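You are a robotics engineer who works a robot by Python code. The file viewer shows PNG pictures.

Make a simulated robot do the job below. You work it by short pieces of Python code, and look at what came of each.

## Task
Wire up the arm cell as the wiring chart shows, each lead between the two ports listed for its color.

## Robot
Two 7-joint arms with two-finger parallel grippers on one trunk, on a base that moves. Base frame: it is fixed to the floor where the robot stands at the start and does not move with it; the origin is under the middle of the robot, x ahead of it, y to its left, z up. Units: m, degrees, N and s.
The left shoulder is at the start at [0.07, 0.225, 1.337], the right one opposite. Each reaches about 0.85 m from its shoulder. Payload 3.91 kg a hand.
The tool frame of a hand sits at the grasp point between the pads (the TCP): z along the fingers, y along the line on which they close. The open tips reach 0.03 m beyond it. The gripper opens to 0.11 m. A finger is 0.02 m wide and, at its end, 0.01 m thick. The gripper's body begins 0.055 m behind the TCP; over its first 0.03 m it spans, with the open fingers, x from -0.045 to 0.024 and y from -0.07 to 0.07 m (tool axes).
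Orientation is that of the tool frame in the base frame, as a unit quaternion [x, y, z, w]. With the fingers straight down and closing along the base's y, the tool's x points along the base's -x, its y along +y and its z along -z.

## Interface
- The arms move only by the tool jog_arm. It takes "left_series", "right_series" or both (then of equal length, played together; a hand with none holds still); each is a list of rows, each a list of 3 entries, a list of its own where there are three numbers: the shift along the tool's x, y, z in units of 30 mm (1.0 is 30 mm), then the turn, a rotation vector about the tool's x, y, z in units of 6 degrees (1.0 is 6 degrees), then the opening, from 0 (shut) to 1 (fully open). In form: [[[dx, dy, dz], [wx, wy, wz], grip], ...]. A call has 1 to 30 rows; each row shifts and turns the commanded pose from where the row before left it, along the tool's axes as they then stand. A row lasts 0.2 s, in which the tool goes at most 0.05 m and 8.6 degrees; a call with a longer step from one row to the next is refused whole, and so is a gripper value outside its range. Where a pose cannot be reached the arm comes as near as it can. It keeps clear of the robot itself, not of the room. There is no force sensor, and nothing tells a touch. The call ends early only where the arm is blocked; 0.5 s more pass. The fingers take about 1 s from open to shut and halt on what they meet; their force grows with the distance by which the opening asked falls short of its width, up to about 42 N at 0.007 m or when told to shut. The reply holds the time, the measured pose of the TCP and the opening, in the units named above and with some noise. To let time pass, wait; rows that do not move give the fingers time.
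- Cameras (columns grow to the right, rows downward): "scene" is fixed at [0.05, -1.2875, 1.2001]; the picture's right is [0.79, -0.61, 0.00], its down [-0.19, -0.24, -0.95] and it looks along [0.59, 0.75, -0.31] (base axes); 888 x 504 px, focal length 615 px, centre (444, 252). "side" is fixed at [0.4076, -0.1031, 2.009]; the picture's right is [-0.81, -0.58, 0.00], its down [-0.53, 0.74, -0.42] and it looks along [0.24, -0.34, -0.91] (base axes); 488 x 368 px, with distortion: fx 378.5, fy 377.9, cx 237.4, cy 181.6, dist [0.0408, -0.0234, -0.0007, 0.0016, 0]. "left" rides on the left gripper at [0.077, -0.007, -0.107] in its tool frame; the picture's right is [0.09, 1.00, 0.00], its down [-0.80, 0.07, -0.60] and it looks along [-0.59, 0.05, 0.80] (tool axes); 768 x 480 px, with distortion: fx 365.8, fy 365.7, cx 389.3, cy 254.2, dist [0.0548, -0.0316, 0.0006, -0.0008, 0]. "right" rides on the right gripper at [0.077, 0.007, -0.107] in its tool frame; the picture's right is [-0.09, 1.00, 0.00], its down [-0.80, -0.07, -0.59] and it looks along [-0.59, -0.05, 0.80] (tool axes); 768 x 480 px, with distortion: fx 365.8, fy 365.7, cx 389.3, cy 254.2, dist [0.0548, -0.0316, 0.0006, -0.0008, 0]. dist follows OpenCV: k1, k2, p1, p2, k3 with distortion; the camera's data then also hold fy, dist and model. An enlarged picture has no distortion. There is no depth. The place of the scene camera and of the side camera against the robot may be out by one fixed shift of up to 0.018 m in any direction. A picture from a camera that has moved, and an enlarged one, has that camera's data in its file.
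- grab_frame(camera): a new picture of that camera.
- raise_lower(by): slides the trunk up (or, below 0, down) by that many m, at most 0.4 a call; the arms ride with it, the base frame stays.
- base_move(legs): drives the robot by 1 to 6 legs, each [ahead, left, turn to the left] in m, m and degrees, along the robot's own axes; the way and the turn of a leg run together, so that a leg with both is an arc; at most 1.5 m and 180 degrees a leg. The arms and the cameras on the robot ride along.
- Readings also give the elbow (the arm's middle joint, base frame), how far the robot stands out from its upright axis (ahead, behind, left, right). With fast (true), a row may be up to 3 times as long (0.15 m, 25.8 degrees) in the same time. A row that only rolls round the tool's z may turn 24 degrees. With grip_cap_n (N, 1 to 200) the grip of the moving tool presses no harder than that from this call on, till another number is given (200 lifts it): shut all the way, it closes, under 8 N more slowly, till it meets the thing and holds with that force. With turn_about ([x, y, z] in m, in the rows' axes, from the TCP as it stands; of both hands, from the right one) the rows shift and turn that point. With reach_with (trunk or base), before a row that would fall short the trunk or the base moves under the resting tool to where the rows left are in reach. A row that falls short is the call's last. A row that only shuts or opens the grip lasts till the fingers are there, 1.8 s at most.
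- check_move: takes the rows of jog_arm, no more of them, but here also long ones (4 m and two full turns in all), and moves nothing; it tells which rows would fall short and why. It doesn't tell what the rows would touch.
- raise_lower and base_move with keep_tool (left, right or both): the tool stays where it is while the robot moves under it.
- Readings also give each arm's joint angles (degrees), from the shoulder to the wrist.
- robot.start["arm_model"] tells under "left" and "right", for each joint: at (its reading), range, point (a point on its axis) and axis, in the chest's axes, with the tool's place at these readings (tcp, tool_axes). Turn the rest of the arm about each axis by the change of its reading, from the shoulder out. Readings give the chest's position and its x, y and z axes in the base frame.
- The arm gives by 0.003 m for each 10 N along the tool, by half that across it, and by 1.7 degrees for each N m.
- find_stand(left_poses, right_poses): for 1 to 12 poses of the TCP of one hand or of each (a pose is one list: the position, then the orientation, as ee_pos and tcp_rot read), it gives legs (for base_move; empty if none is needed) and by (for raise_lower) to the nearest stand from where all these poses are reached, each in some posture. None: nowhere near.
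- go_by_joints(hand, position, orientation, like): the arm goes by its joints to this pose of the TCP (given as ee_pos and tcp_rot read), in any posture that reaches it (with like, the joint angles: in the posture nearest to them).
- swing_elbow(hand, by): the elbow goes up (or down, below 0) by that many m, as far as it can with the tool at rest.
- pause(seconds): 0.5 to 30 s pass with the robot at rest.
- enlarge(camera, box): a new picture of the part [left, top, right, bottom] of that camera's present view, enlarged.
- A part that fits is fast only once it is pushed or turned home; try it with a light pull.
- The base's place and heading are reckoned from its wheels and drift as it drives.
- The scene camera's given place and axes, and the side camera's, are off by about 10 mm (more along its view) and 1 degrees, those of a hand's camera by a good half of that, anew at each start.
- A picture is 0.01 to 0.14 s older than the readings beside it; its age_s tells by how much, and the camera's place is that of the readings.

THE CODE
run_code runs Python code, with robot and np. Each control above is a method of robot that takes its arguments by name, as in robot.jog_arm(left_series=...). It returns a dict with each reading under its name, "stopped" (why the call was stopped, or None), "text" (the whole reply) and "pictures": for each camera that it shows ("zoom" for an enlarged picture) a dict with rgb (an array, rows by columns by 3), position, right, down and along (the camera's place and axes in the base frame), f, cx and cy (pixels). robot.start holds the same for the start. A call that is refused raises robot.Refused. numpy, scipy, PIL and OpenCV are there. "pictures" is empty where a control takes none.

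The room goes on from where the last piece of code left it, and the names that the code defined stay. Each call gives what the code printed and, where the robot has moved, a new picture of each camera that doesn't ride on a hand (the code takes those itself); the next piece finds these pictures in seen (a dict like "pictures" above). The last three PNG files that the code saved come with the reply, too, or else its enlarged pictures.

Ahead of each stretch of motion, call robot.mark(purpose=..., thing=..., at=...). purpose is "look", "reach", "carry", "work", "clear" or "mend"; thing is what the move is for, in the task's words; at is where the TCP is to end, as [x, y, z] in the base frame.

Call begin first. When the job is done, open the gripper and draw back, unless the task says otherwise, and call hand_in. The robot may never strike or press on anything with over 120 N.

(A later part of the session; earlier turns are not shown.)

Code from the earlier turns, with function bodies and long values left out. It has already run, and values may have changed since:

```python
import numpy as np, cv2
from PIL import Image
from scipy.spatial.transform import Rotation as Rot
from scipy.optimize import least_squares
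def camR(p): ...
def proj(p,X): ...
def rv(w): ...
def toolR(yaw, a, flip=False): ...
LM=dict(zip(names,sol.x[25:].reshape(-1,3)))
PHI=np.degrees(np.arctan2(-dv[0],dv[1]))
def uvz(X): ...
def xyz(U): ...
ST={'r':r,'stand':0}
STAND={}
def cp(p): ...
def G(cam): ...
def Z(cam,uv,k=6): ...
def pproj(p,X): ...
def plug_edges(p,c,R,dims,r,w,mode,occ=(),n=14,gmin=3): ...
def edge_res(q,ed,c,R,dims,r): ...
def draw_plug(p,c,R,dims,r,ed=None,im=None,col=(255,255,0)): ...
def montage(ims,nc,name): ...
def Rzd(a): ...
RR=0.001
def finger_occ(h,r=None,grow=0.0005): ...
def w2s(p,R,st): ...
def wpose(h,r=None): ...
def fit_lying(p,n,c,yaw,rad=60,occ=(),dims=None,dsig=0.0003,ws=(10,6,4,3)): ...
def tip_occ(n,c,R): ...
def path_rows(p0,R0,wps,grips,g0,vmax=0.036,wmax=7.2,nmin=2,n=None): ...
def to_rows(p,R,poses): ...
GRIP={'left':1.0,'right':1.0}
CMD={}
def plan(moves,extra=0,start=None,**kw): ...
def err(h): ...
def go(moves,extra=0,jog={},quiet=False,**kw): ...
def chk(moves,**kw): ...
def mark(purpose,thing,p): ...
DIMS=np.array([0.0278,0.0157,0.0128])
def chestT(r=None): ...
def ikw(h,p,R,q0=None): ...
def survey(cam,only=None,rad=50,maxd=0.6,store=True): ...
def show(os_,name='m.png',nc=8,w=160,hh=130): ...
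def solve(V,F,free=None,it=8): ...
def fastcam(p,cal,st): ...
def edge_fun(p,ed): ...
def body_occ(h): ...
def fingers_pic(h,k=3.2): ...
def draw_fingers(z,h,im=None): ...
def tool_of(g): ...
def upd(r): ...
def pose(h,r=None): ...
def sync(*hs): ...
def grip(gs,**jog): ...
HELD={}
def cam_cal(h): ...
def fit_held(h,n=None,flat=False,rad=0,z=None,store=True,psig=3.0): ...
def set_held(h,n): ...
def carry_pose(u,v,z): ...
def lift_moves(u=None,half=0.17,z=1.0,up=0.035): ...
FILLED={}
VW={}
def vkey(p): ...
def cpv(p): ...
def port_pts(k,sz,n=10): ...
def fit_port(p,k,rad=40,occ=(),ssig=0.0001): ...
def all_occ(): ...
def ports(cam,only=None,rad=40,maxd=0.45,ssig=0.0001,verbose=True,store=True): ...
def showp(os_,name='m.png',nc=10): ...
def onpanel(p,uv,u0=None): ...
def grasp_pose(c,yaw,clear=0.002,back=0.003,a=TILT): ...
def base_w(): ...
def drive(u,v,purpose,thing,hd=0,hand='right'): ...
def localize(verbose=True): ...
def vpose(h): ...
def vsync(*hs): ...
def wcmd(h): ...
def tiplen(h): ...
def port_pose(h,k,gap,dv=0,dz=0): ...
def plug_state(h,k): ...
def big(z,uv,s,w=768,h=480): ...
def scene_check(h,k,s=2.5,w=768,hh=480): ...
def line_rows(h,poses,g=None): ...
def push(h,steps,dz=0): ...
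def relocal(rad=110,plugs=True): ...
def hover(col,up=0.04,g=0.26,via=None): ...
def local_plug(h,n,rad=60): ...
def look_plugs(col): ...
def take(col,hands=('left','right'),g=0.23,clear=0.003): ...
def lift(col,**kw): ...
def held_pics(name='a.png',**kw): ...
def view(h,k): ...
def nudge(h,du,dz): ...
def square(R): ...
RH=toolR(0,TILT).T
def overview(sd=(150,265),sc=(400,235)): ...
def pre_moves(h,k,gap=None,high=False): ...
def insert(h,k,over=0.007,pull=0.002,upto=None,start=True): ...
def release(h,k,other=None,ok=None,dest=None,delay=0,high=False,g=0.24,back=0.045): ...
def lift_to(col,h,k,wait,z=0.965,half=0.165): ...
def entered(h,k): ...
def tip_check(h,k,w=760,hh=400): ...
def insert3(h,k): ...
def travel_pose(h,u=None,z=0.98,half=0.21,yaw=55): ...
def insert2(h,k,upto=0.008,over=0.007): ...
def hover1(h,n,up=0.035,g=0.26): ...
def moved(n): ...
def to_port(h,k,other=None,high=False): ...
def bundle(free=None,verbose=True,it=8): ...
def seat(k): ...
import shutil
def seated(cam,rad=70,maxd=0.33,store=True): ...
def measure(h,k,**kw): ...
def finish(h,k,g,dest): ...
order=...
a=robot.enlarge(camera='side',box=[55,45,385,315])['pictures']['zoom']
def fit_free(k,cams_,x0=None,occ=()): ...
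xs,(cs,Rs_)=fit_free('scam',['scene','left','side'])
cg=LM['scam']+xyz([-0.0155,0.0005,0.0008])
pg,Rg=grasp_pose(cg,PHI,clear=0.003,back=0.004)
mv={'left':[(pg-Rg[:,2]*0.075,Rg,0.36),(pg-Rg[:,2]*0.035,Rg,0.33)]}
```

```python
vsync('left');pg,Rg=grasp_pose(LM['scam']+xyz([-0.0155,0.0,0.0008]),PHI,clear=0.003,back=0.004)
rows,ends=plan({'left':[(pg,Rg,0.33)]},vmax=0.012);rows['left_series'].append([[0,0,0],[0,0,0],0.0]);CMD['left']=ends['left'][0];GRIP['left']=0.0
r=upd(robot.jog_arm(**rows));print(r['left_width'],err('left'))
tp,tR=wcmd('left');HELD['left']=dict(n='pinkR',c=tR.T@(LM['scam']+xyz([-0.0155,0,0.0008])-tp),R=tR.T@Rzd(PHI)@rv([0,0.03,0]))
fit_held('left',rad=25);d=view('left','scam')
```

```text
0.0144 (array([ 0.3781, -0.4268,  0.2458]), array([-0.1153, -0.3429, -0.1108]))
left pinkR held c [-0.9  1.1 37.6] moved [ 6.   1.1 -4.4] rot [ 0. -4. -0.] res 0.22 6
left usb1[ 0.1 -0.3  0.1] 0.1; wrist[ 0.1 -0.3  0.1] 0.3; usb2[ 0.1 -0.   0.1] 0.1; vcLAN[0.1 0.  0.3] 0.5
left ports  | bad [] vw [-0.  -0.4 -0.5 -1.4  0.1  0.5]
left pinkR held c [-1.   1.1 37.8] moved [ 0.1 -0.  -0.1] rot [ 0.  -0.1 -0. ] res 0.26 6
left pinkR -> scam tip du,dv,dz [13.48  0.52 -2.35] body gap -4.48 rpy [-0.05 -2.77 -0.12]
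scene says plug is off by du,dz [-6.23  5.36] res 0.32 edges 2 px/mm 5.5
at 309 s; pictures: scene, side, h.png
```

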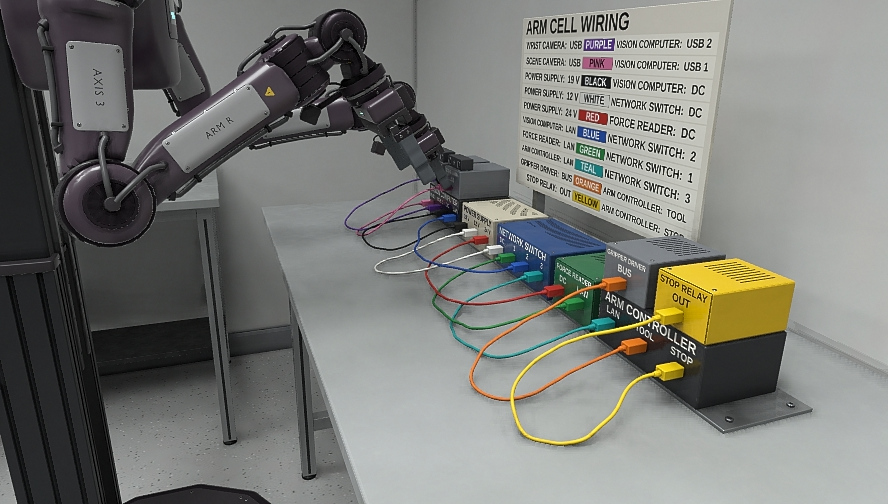

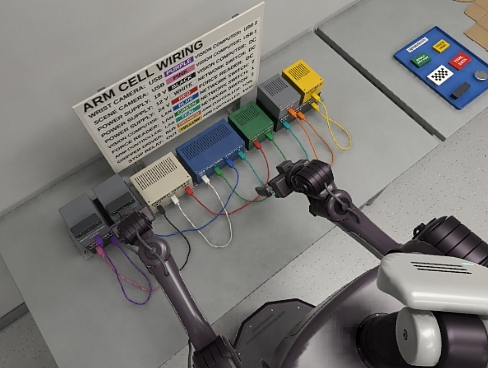

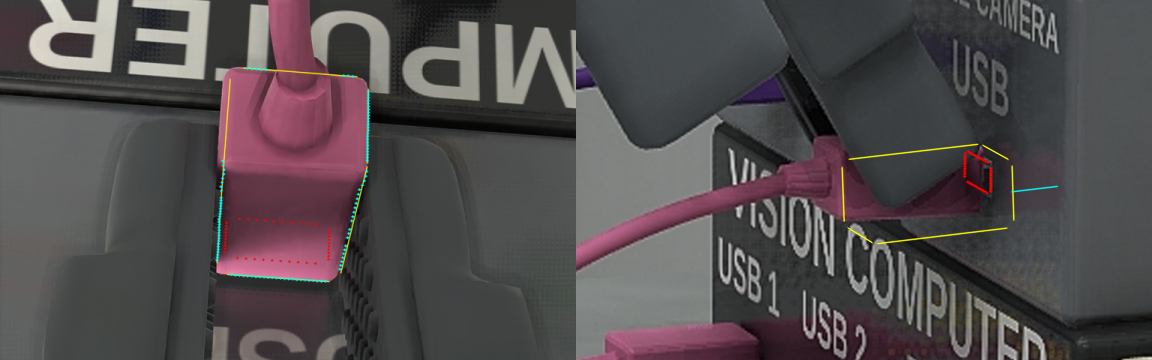

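```python
x1,(c1,R1)=fit_free('scam',['left','scene'],x0=np.array([-0.0015,0,0.001,0,0.035,0]),occ=finger_occ('left')+finger_occ('right'))
tp,tR=vpose('left');print(tR.T@(c1-tp)*1000,np.degrees(Rot.from_matrix(RH.T@tR.T@R1).as_rotvec()))
```

```text
scam offset mm [-1.88 -0.55  0.34] rpy [-0.8  0.6 -2.1] [np.float64(0.14), np.float64(0.3)]
[ 2.6843 -0.0606 31.2145] [-0.7768  1.0618 -1.9565]
at 309 s; pictures: a.png
```

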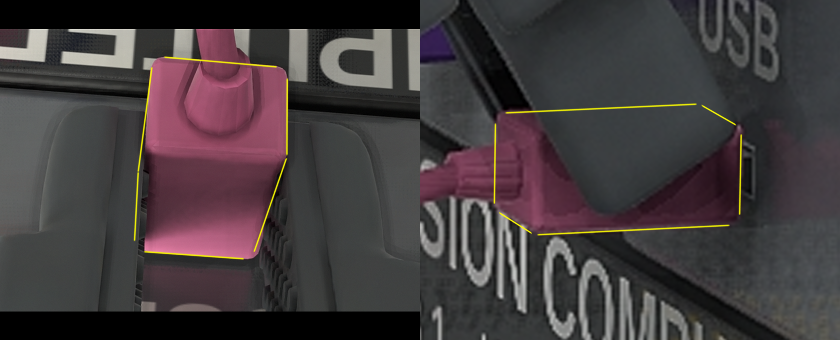

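```python
HELD['left']=dict(n='pinkR',c=np.array([0.0029,0.0003,0.0309]),R=RH@rv([0,np.radians(1.5),0]));d=plug_state('left','scam')
vsync('left');mark('mend','pink lead, plug in SCENE CAMERA USB',port_pose('left','scam',-0.009)[0])
ST['gap']=-d[0]/1000
insert('left','scam',start=False,over=0.0075)
keep=dict(HELD['left']);seated('left');bundle([vkey(ST['g']['left'])],verbose=False);plug_state('left','scam')
im=scene_check('left','scam');Image.fromarray(im).save('h.png')
x1,(c1,R1)=fit_free('scam',['left','scene'],x0=np.zeros(6),occ=finger_occ('left')+finger_occ('right'))
```

```text
left pinkR -> scam tip du,dv,dz [ 6.7  -0.24  0.08] body gap 2.3 rpy [-0.05  1.07 -0.11]
err [ 1.5 -0.8 -0.6] [-0.26 -0.2   0.3 ] 0.0144 310.5
left usb1[-0.2 -1.1 -0.8] 0.2; wrist[-0.2 -0.8 -0.8] 0.4; usb2[-0.2 -0.7 -0.7] 0.3; vcLAN[-0.1 -0.8 -0.5] 0.4
left pinkR -> scam tip du,dv,dz [ 8.61 -0.04  0.19] body gap 0.39 rpy [-0.08 -0.27  0.33]
scene says plug is off by du,dz [ 0.64 -0.1 ] res 0.16 edges 4 px/mm 7.7
scam offset mm [ 0.1  -0.56 -0.09] rpy [-0.9 -0.7 -1.8] [np.float64(0.21), np.float64(0.24)]
at 310 s; pictures: scene, side, h.png, a.png
```

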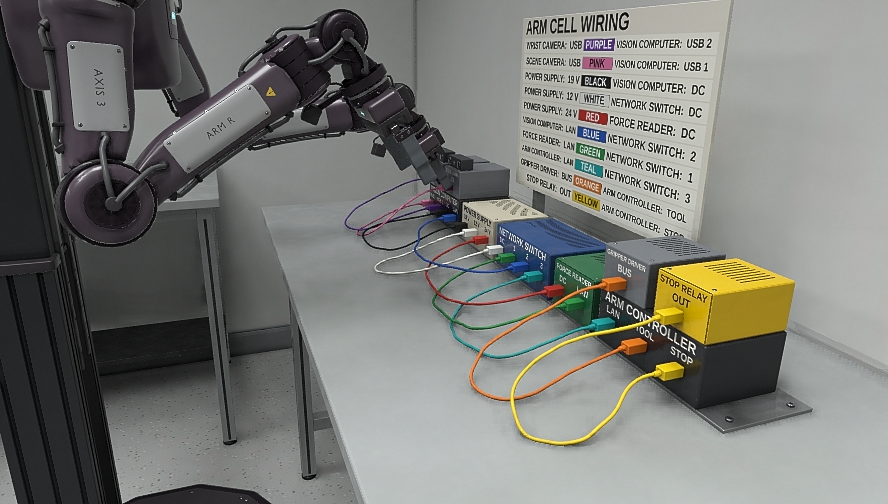

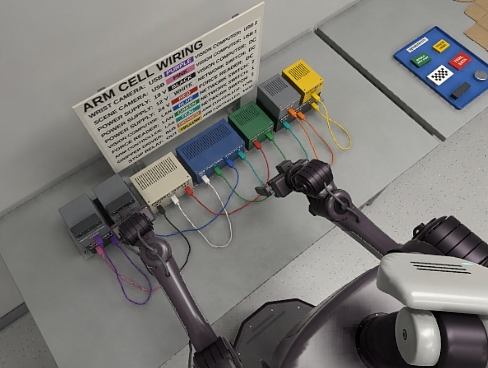

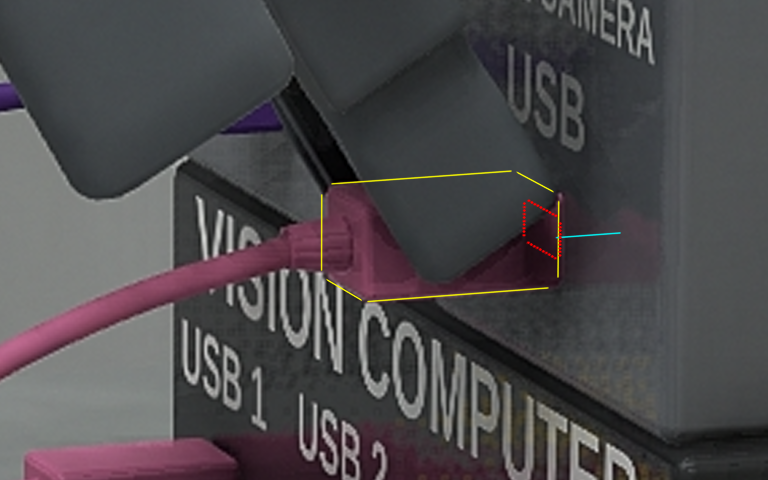

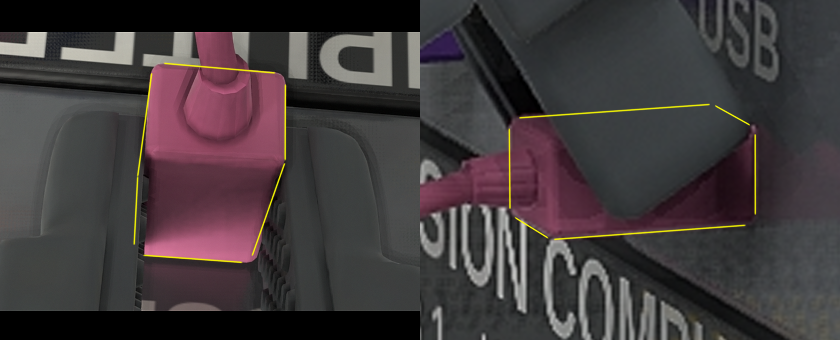

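```python
finish('left','scam',0.25,carry_pose(0.70,0.07,1.06))
seated('left',maxd=0.45);seated('right',maxd=0.45);localize(False)
occ=finger_occ('left')+finger_occ('right')
for k in order:
    v=uvz(LM[k])[1];hc='left' if v>-0.13 else 'right'
    fit_free(k,[hc,'scene','side'],x0=np.zeros(6),occ=occ)
fit_free('scam',['scene','left','side'],x0=np.zeros(6),occ=occ);shutil.copy('a.png','s.png')
fit_free('wrist',['scene','left','side'],x0=np.zeros(6),occ=occ);shutil.copy('a.png','w.png')
montage([seat(k) for k in order],5,'a.png')
```

```text
left hand would fall short: row 10, 11 (row 10: the arm would meet the robot's body; short by 0.009 m and 0.0 degrees; another posture of the arm reaches the last pose; with reach_with the robot looks for a place from which the rows are in reach)
left usb1[-0.2 -1.1 -0.8] 0.2; wrist[-0.2 -0.8 -0.7] 0.4; usb2[-0.2 -0.7 -0.7] 0.3; vcLAN[-0.1 -0.8 -0.5] 0.5
right sw3[-0.4  0.3 -0.9] 0.5; sw1[-0.4  0.5 -0.9] 0.2; frLAN[-0.4  0.1 -0.9] 0.1; frDC[-0.3  0.3 -0.8] 0.4; sw2[-0.3  0.4 -0.9] 0.2
stand change [-0.1 -0.2  0.3] (array([ 0.2575, -0.1445]), np.float64(0.036044806360614245))
wrist offset mm [ 0.08  0.07 -0.11] rpy [ 0.5 -0.7 -0.3] [np.float64(0.55), np.float64(0.38), np.float64(0.7)]
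scam offset mm [ 0.19 -0.61 -0.18] rpy [-0.9 -0.7 -1.8] [np.float64(0.21), np.float64(0.41), np.float64(2.26)]
usb1 offset mm [-0.01 -0.1  -0.03] rpy [ 0.4 -0.5 -0.4] [np.float64(0.28), np.float64(0.46), np.float64(0.62)]
usb2 offset mm [ 0.04  0.2  -0.13] rpy [-0.  -0.6 -0.2] [np.float64(0.31), np.float64(0.45), np.float64(0.89)]
vcDC offset mm [ 0.15 -0.12 -0.03] rpy [-0.3 -0.6 -0.5] [np.float64(0.23), np.float64(0.26), np.float64(nan)]
vcLAN offset mm [-0.26  0.01  0.3 ] rpy [0.2 0.4 0.4] [np.float64(0.19), np.float64(0.56), np.float64(0.93)]
19V offset mm [ 0.14 -0.28 -0.19] rpy [-0.5 -1.   0.6] [np.float64(0.52), np.float64(0.09), np.float64(0.54)]
12V offset mm [-0.03  0.1  -0.09] rpy [-0.1 -0.5  0.3] [np.float64(0.26), np.float64(0.56), np.float64(0.31)]
24V offset mm [-0.22  0.12 -0.03] rpy [-0.6 -0.1  0.5] [np.float64(0.39), np.float64(0.58), np.float64(0.99)]
swDC offset mm [ 0.    0.3  -0.07] rpy [-0.3 -0.5 -0.6] [np.float64(0.44), np.float64(0.59), np.float64(0.73)]
sw1 offset mm [ 0.12 -0.04 -0.03] rpy [-0.5 -0.  -0.1] [np.float64(0.28), np.float64(0.4), np.float64(0.64)]
sw2 offset mm [-0.08 -0.04  0.25] rpy [0.1 0.7 0.1] [np.float64(0.14), np.float64(0.46), np.float64(0.45)]
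sw3 offset mm [-0.19 -0.24  0.2 ] rpy [-3.3 -0.1 -1.6] [np.float64(0.93), np.float64(0.38), np.float64(0.43)]
frDC offset mm [ 0.11  0.07 -0.02] rpy [-0.2 -0.4  0.3] [np.float64(0.23), np.float64(0.23), np.float64(0.54)]
frLAN offset mm [ 0.05 -0.06  0.04] rpy [-0.7  0.2 -0.1] [np.float64(0.17), np.float64(0.35), np.float64(0.29)]
acLAN offset mm [0.23 0.08 0.05] rpy [ 0.1 -0.   0.2] [np.float64(0.17), np.float64(0.14), np.float64(0.18)]
tool offset mm [ 0.15 -0.14  0.1 ] rpy [ 0.1 -0.2  0.4] [np.float64(0.2), np.float64(0.17), np.float64(0.43)]
stop offset mm [ 0.22  0.23 -0.08] rpy [-0.2 -0.3 -0.2] [np.float64(0.17), np.float64(0.12), np.float64(0.31)]
bus offset mm [0.14 0.11 0.14] rpy [-0.3  0.1 -0.1] [np.float64(0.08), np.float64(0.09), np.float64(0.21)]
out offset mm [ 0.17  0.12 -0.2 ] rpy [-0.6 -0.4 -0.1] [np.float64(0.18), np.float64(0.31), np.float64(0.32)]
scam offset mm [ 0.16 -0.6  -0.17] rpy [-0.9 -0.7 -1.7] [np.float64(0.36), np.float64(0.22), np.float64(2.37)]
wrist offset mm [ 0.07  0.06 -0.11] rpy [ 0.5 -0.7 -0.3] [np.float64(0.37), np.float64(0.54), np.float64(0.68)]
wrist purpleL gap -0.49 dz 0.07 inl 0.85 | Traceback (most recent call last):
  File "code104", line 10, in <module>
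    montage([seat(k) for k in order],5,'a.png')
             ~~~~^^^
  File "code85", line 5, in seat
    n=FILLED[k];c=LM[k]+xyz([-0.014,0,0]);R=Rzd(PHI);z=Z('scene',proj(cp(G('scene')),c)[0]);q=cp(z);x=np.zeros(2);B=np.array([xyz([1,0,0]),[0,0,1.]])
      ~~~~~~^^^
KeyError: 'scam'
at 310 s; pictures: scene, side, s.png, a.png, w.png
```

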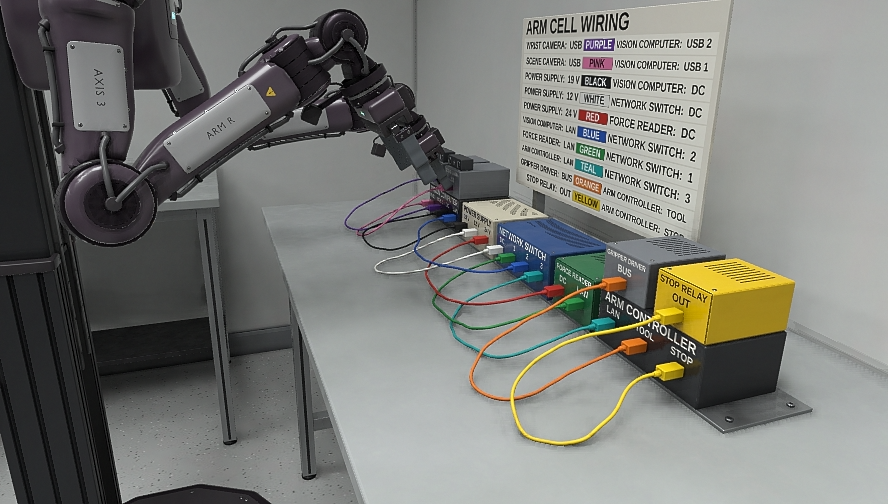

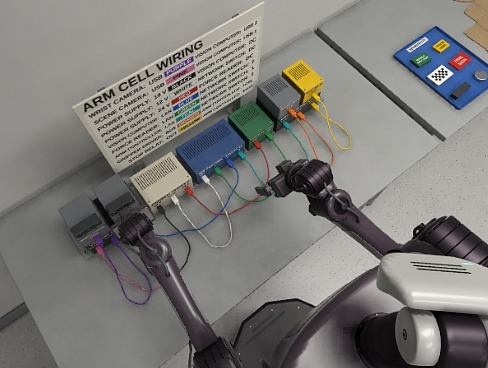

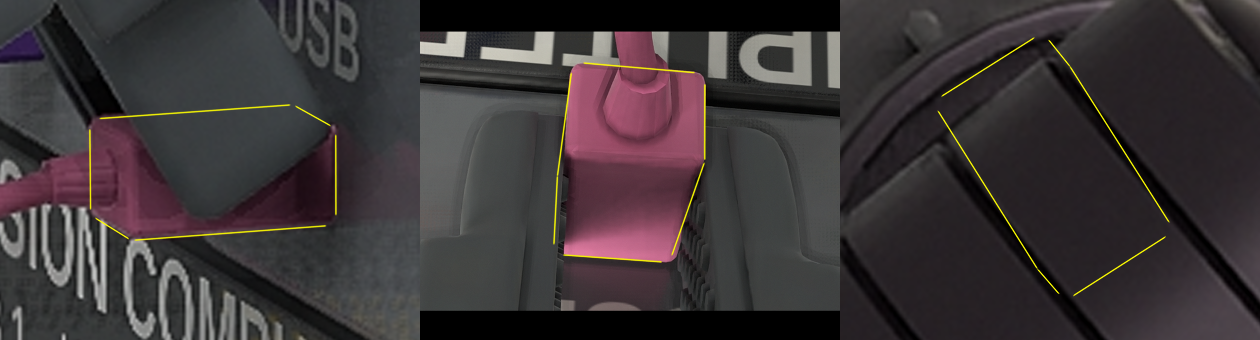

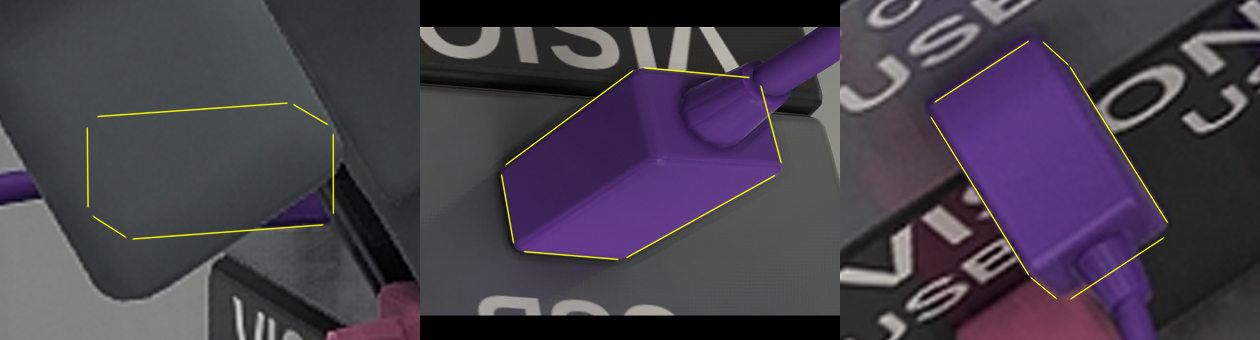

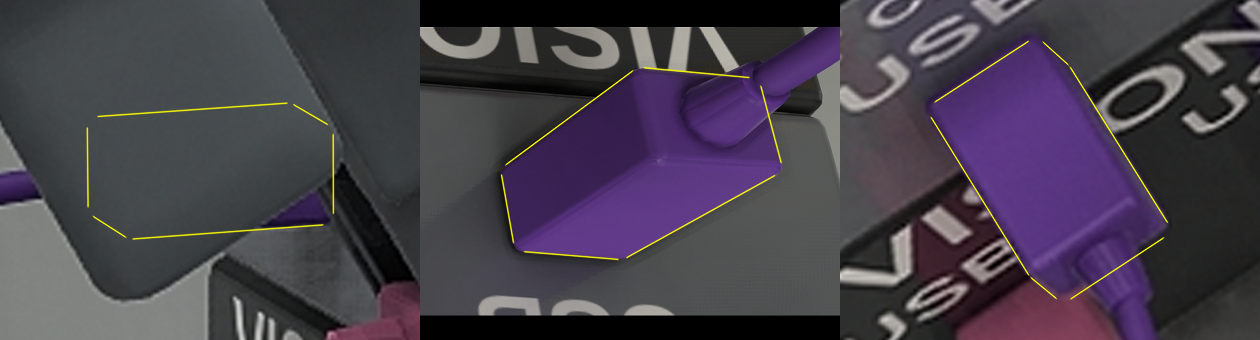

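```python
if finish('left','scam',0.25,carry_pose(0.75,0.11,1.06)):
    seated('left',maxd=0.45);localize(False)
    occ=finger_occ('left')+finger_occ('right')
    fit_free('sw3',['right','scene','side'],x0=np.zeros(6),occ=occ);shutil.copy('a.png','w.png')
    fit_free('scam',['scene','left','side'],x0=np.zeros(6),occ=occ);shutil.copy('a.png','s.png')
    montage([seat(k) for k in order],5,'a.png')
```

```text
left hand would fall short: row 9, 10 (row 9: the arm would meet the robot's body; short by 0.008 m and 0.0 degrees; another posture of the arm reaches the last pose; with reach_with the robot looks for a place from which the rows are in reach)
at 310 s; pictures: scene, side
```

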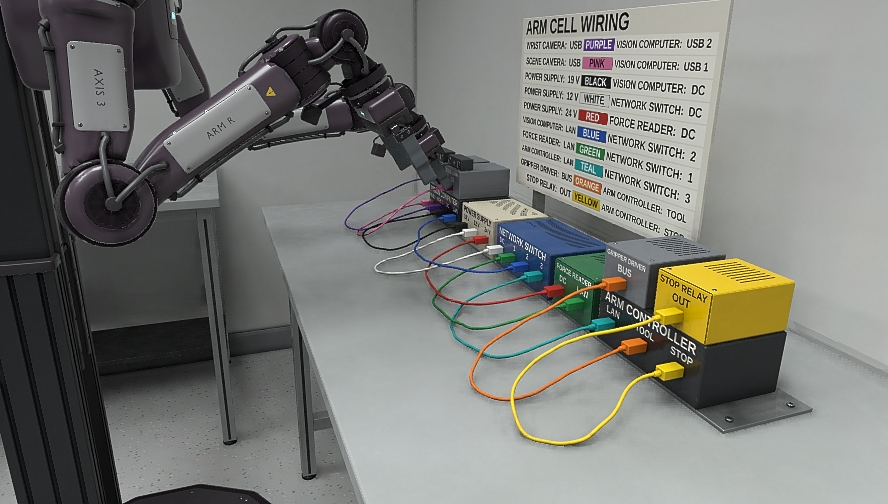

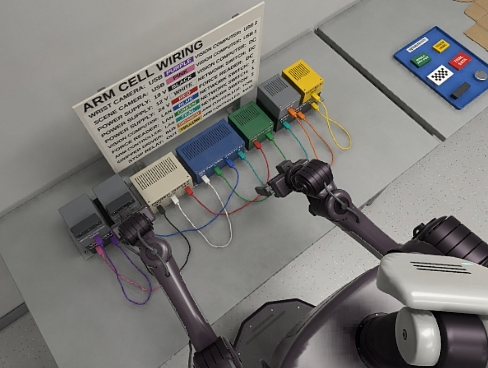

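```python
for dest in [carry_pose(0.78,0.13,1.08),(xyz([0.77,0.08,1.05]),toolR(PHI+35,22)),carry_pose(0.80,0.09,1.08),carry_pose(0.82,0.06,1.07)]:
    if finish('left','scam',0.25,dest): break
if 'scam' in FILLED:
    seated('left',maxd=0.45);localize(False)
    occ=finger_occ('left')+finger_occ('right')
    fit_free('sw3',['right','scene','side'],x0=np.zeros(6),occ=occ);shutil.copy('a.png','w.png')
    fit_free('scam',['scene','left','side'],x0=np.zeros(6),occ=occ);shutil.copy('a.png','s.png')
    montage([seat(k) for k in order],5,'a.png')
```

```text
left hand would fall short: row 9, 10 (row 9: the arm would meet the robot's body; short by 0.027 m and 0.0 degrees; another posture of the arm reaches the last pose; with reach_with the robot looks for a place from which the rows are in reach)
left [-1.7  1.   0.8] 0.1103
left usb1[-1.  -0.5 -1.7] 0.3; wrist[-0.8 -0.4 -1.3] 0.2; usb2[-0.9 -0.4 -1.6] 0.3; vcLAN[-0.4 -0.9 -1.4] 0.3
stand change [ 0.1  0.2 -0.2] (array([ 0.2573, -0.1443]), np.float64(0.022047713212721476))
sw3 offset mm [-0.19 -0.13  0.07] rpy [-5.   0.9 -1.3] [np.float64(1.22), np.float64(0.46), np.float64(0.51)]
scam offset mm [ 0.04 -0.37  0.12] rpy [-0.1 -0.4 -0.1] [np.float64(0.15), np.float64(0.25), np.float64(0.23)]
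wrist purpleL gap -0.22 dz 0.32 inl 0.91 | scam pinkR gap -0.18 dz 0.10 inl 1.00 | usb1 pinkL gap -0.35 dz 0.07 inl 0.91 | usb2 purpleR gap -0.15 dz 0.10 inl 1.00 | vcDC blackL gap -0.51 dz 0.01 inl 0.96 | vcLAN blueL gap -0.03 dz 0.37 inl 0.99 | 19V blackR gap -0.34 dz -0.09 inl 0.82 | 12V whiteL gap -0.21 dz 0.01 inl 0.58 | 24V redL gap -0.21 dz -0.07 inl 0.98 | swDC whiteR gap -0.02 dz 0.18 inl 0.62 | sw1 greenL gap -0.34 dz -0.05 inl 0.94 | sw2 blueR gap -0.00 dz 0.23 inl 0.76 | sw3 tealL gap 0.01 dz 0.12 inl 0.79 | frDC redR gap -0.15 dz 0.05 inl 0.96 | frLAN greenR gap -0.09 dz 0.06 inl 0.68 | acLAN tealR gap -0.17 dz 0.10 inl 0.78 | tool orangeR gap -0.24 dz 0.02 inl 0.98 | stop yellowR gap -0.02 dz 0.08 inl 1.00 | bus orangeL gap -0.04 dz 0.19 inl 0.98 | out yellowL gap -0.03 dz -0.13 inl 0.72 |
at 313 s; pictures: scene, side, w.png, s.png, a.png
```

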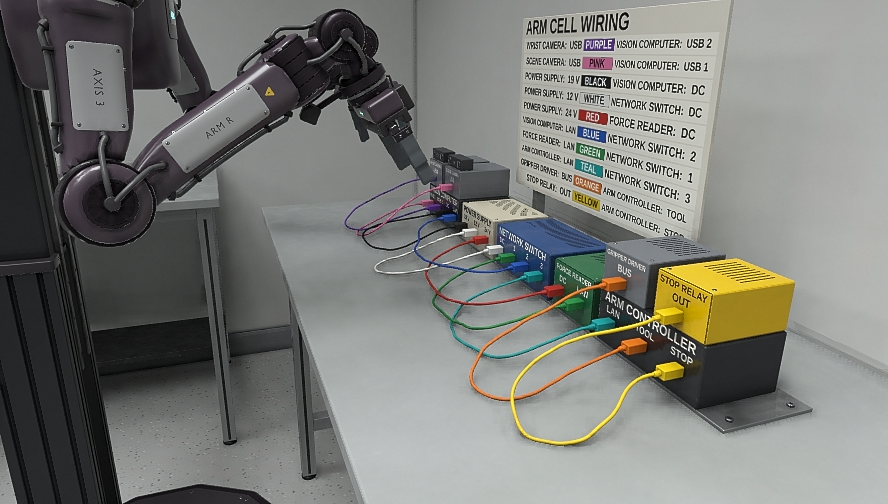

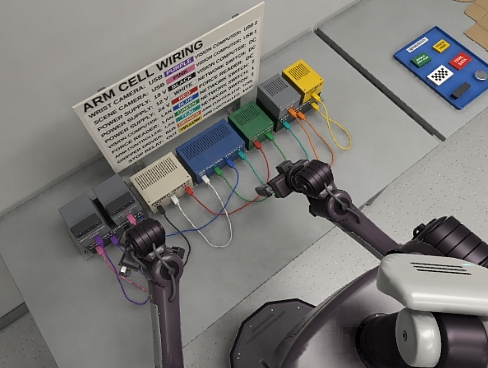

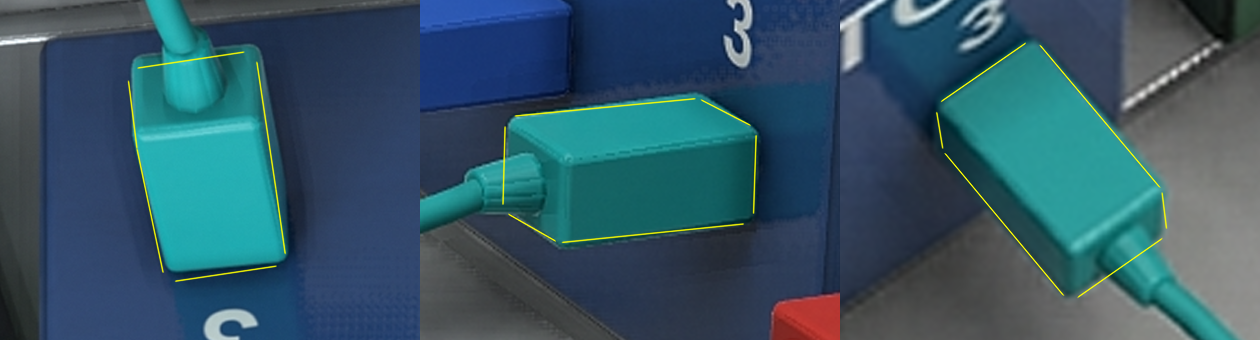

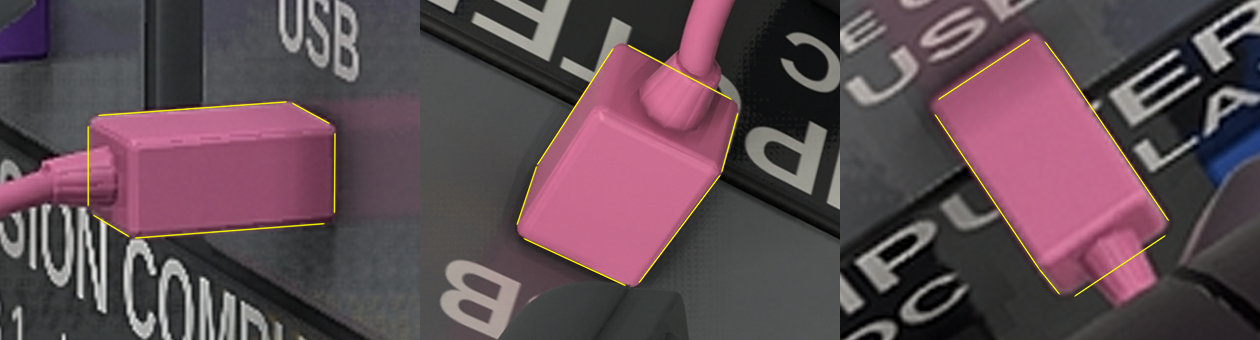

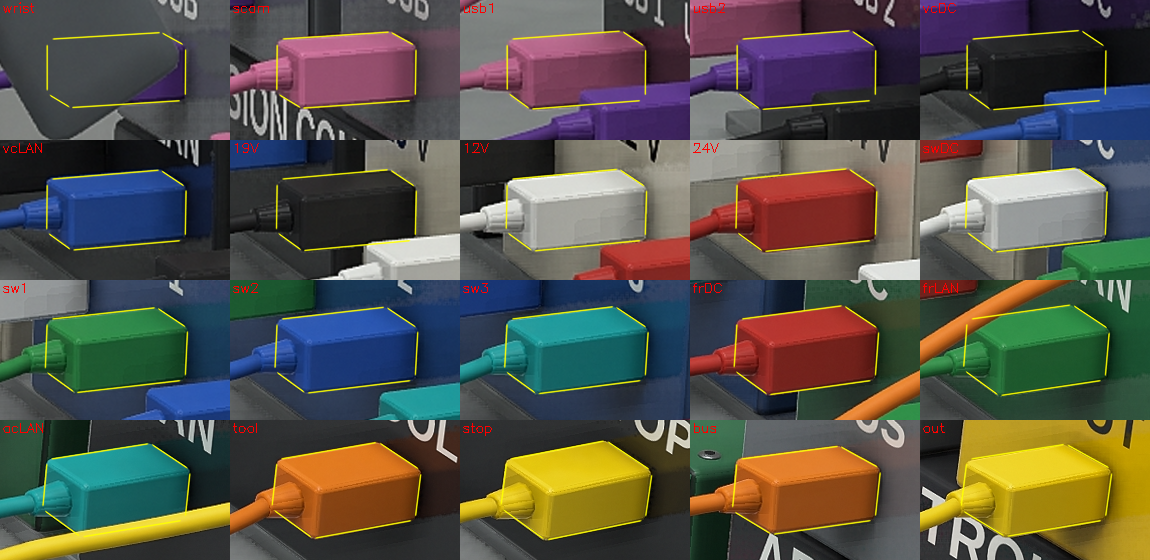

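```python
from PIL import Image
for cam in ("scene","side"):
    r = robot.grab_frame(camera=cam)
    im = Image.fromarray(r["pictures"][cam]["rgb"])
    im = im.resize((im.width*2, im.height*2), Image.LANCZOS)
    im.save(f"final_{cam}.png")
print(r["text"][:1500])
```

```text
taken
at 313 s; pictures: final_scene.png, final_side.png
```

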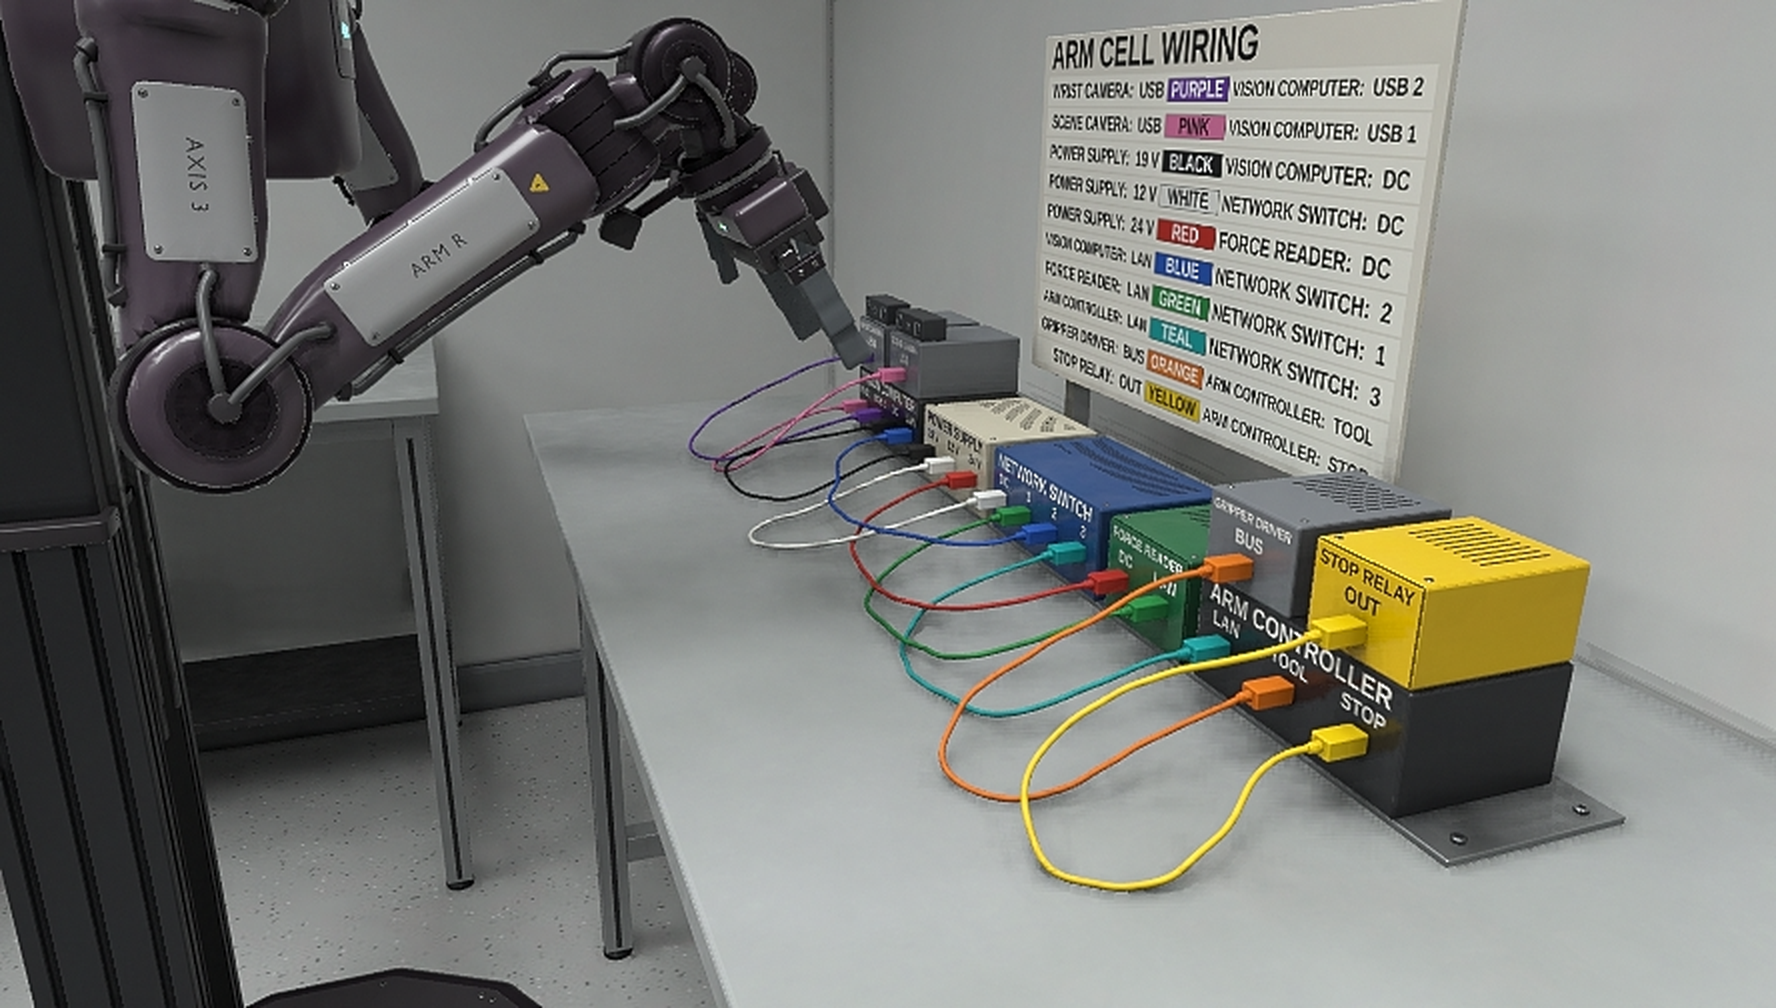

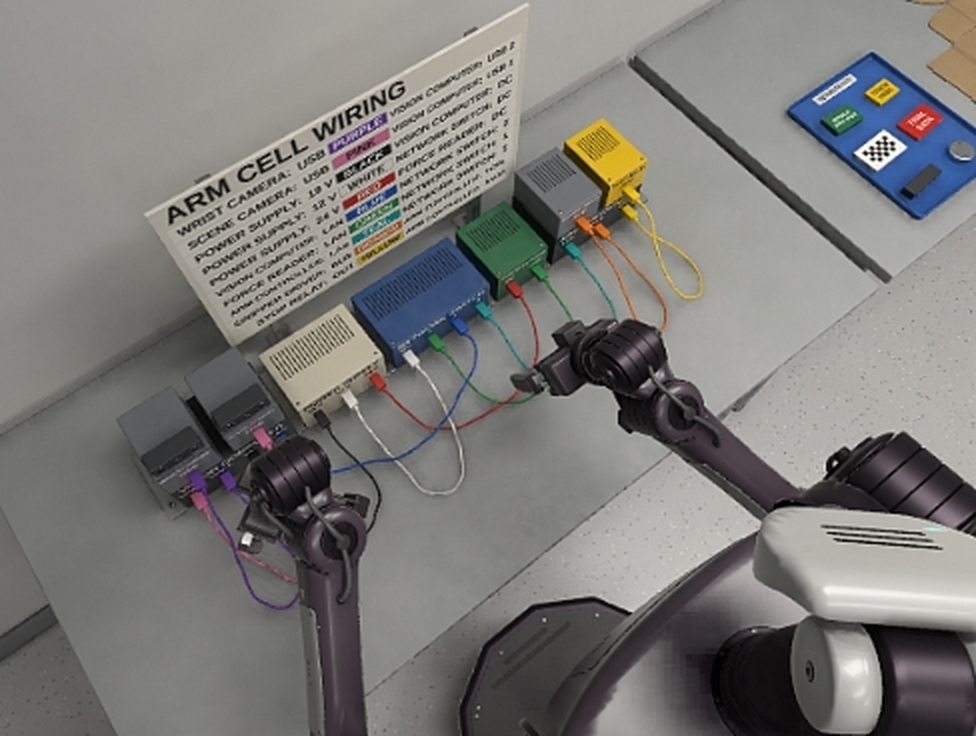

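Request:
hand_in()

```text
Handed in.
```

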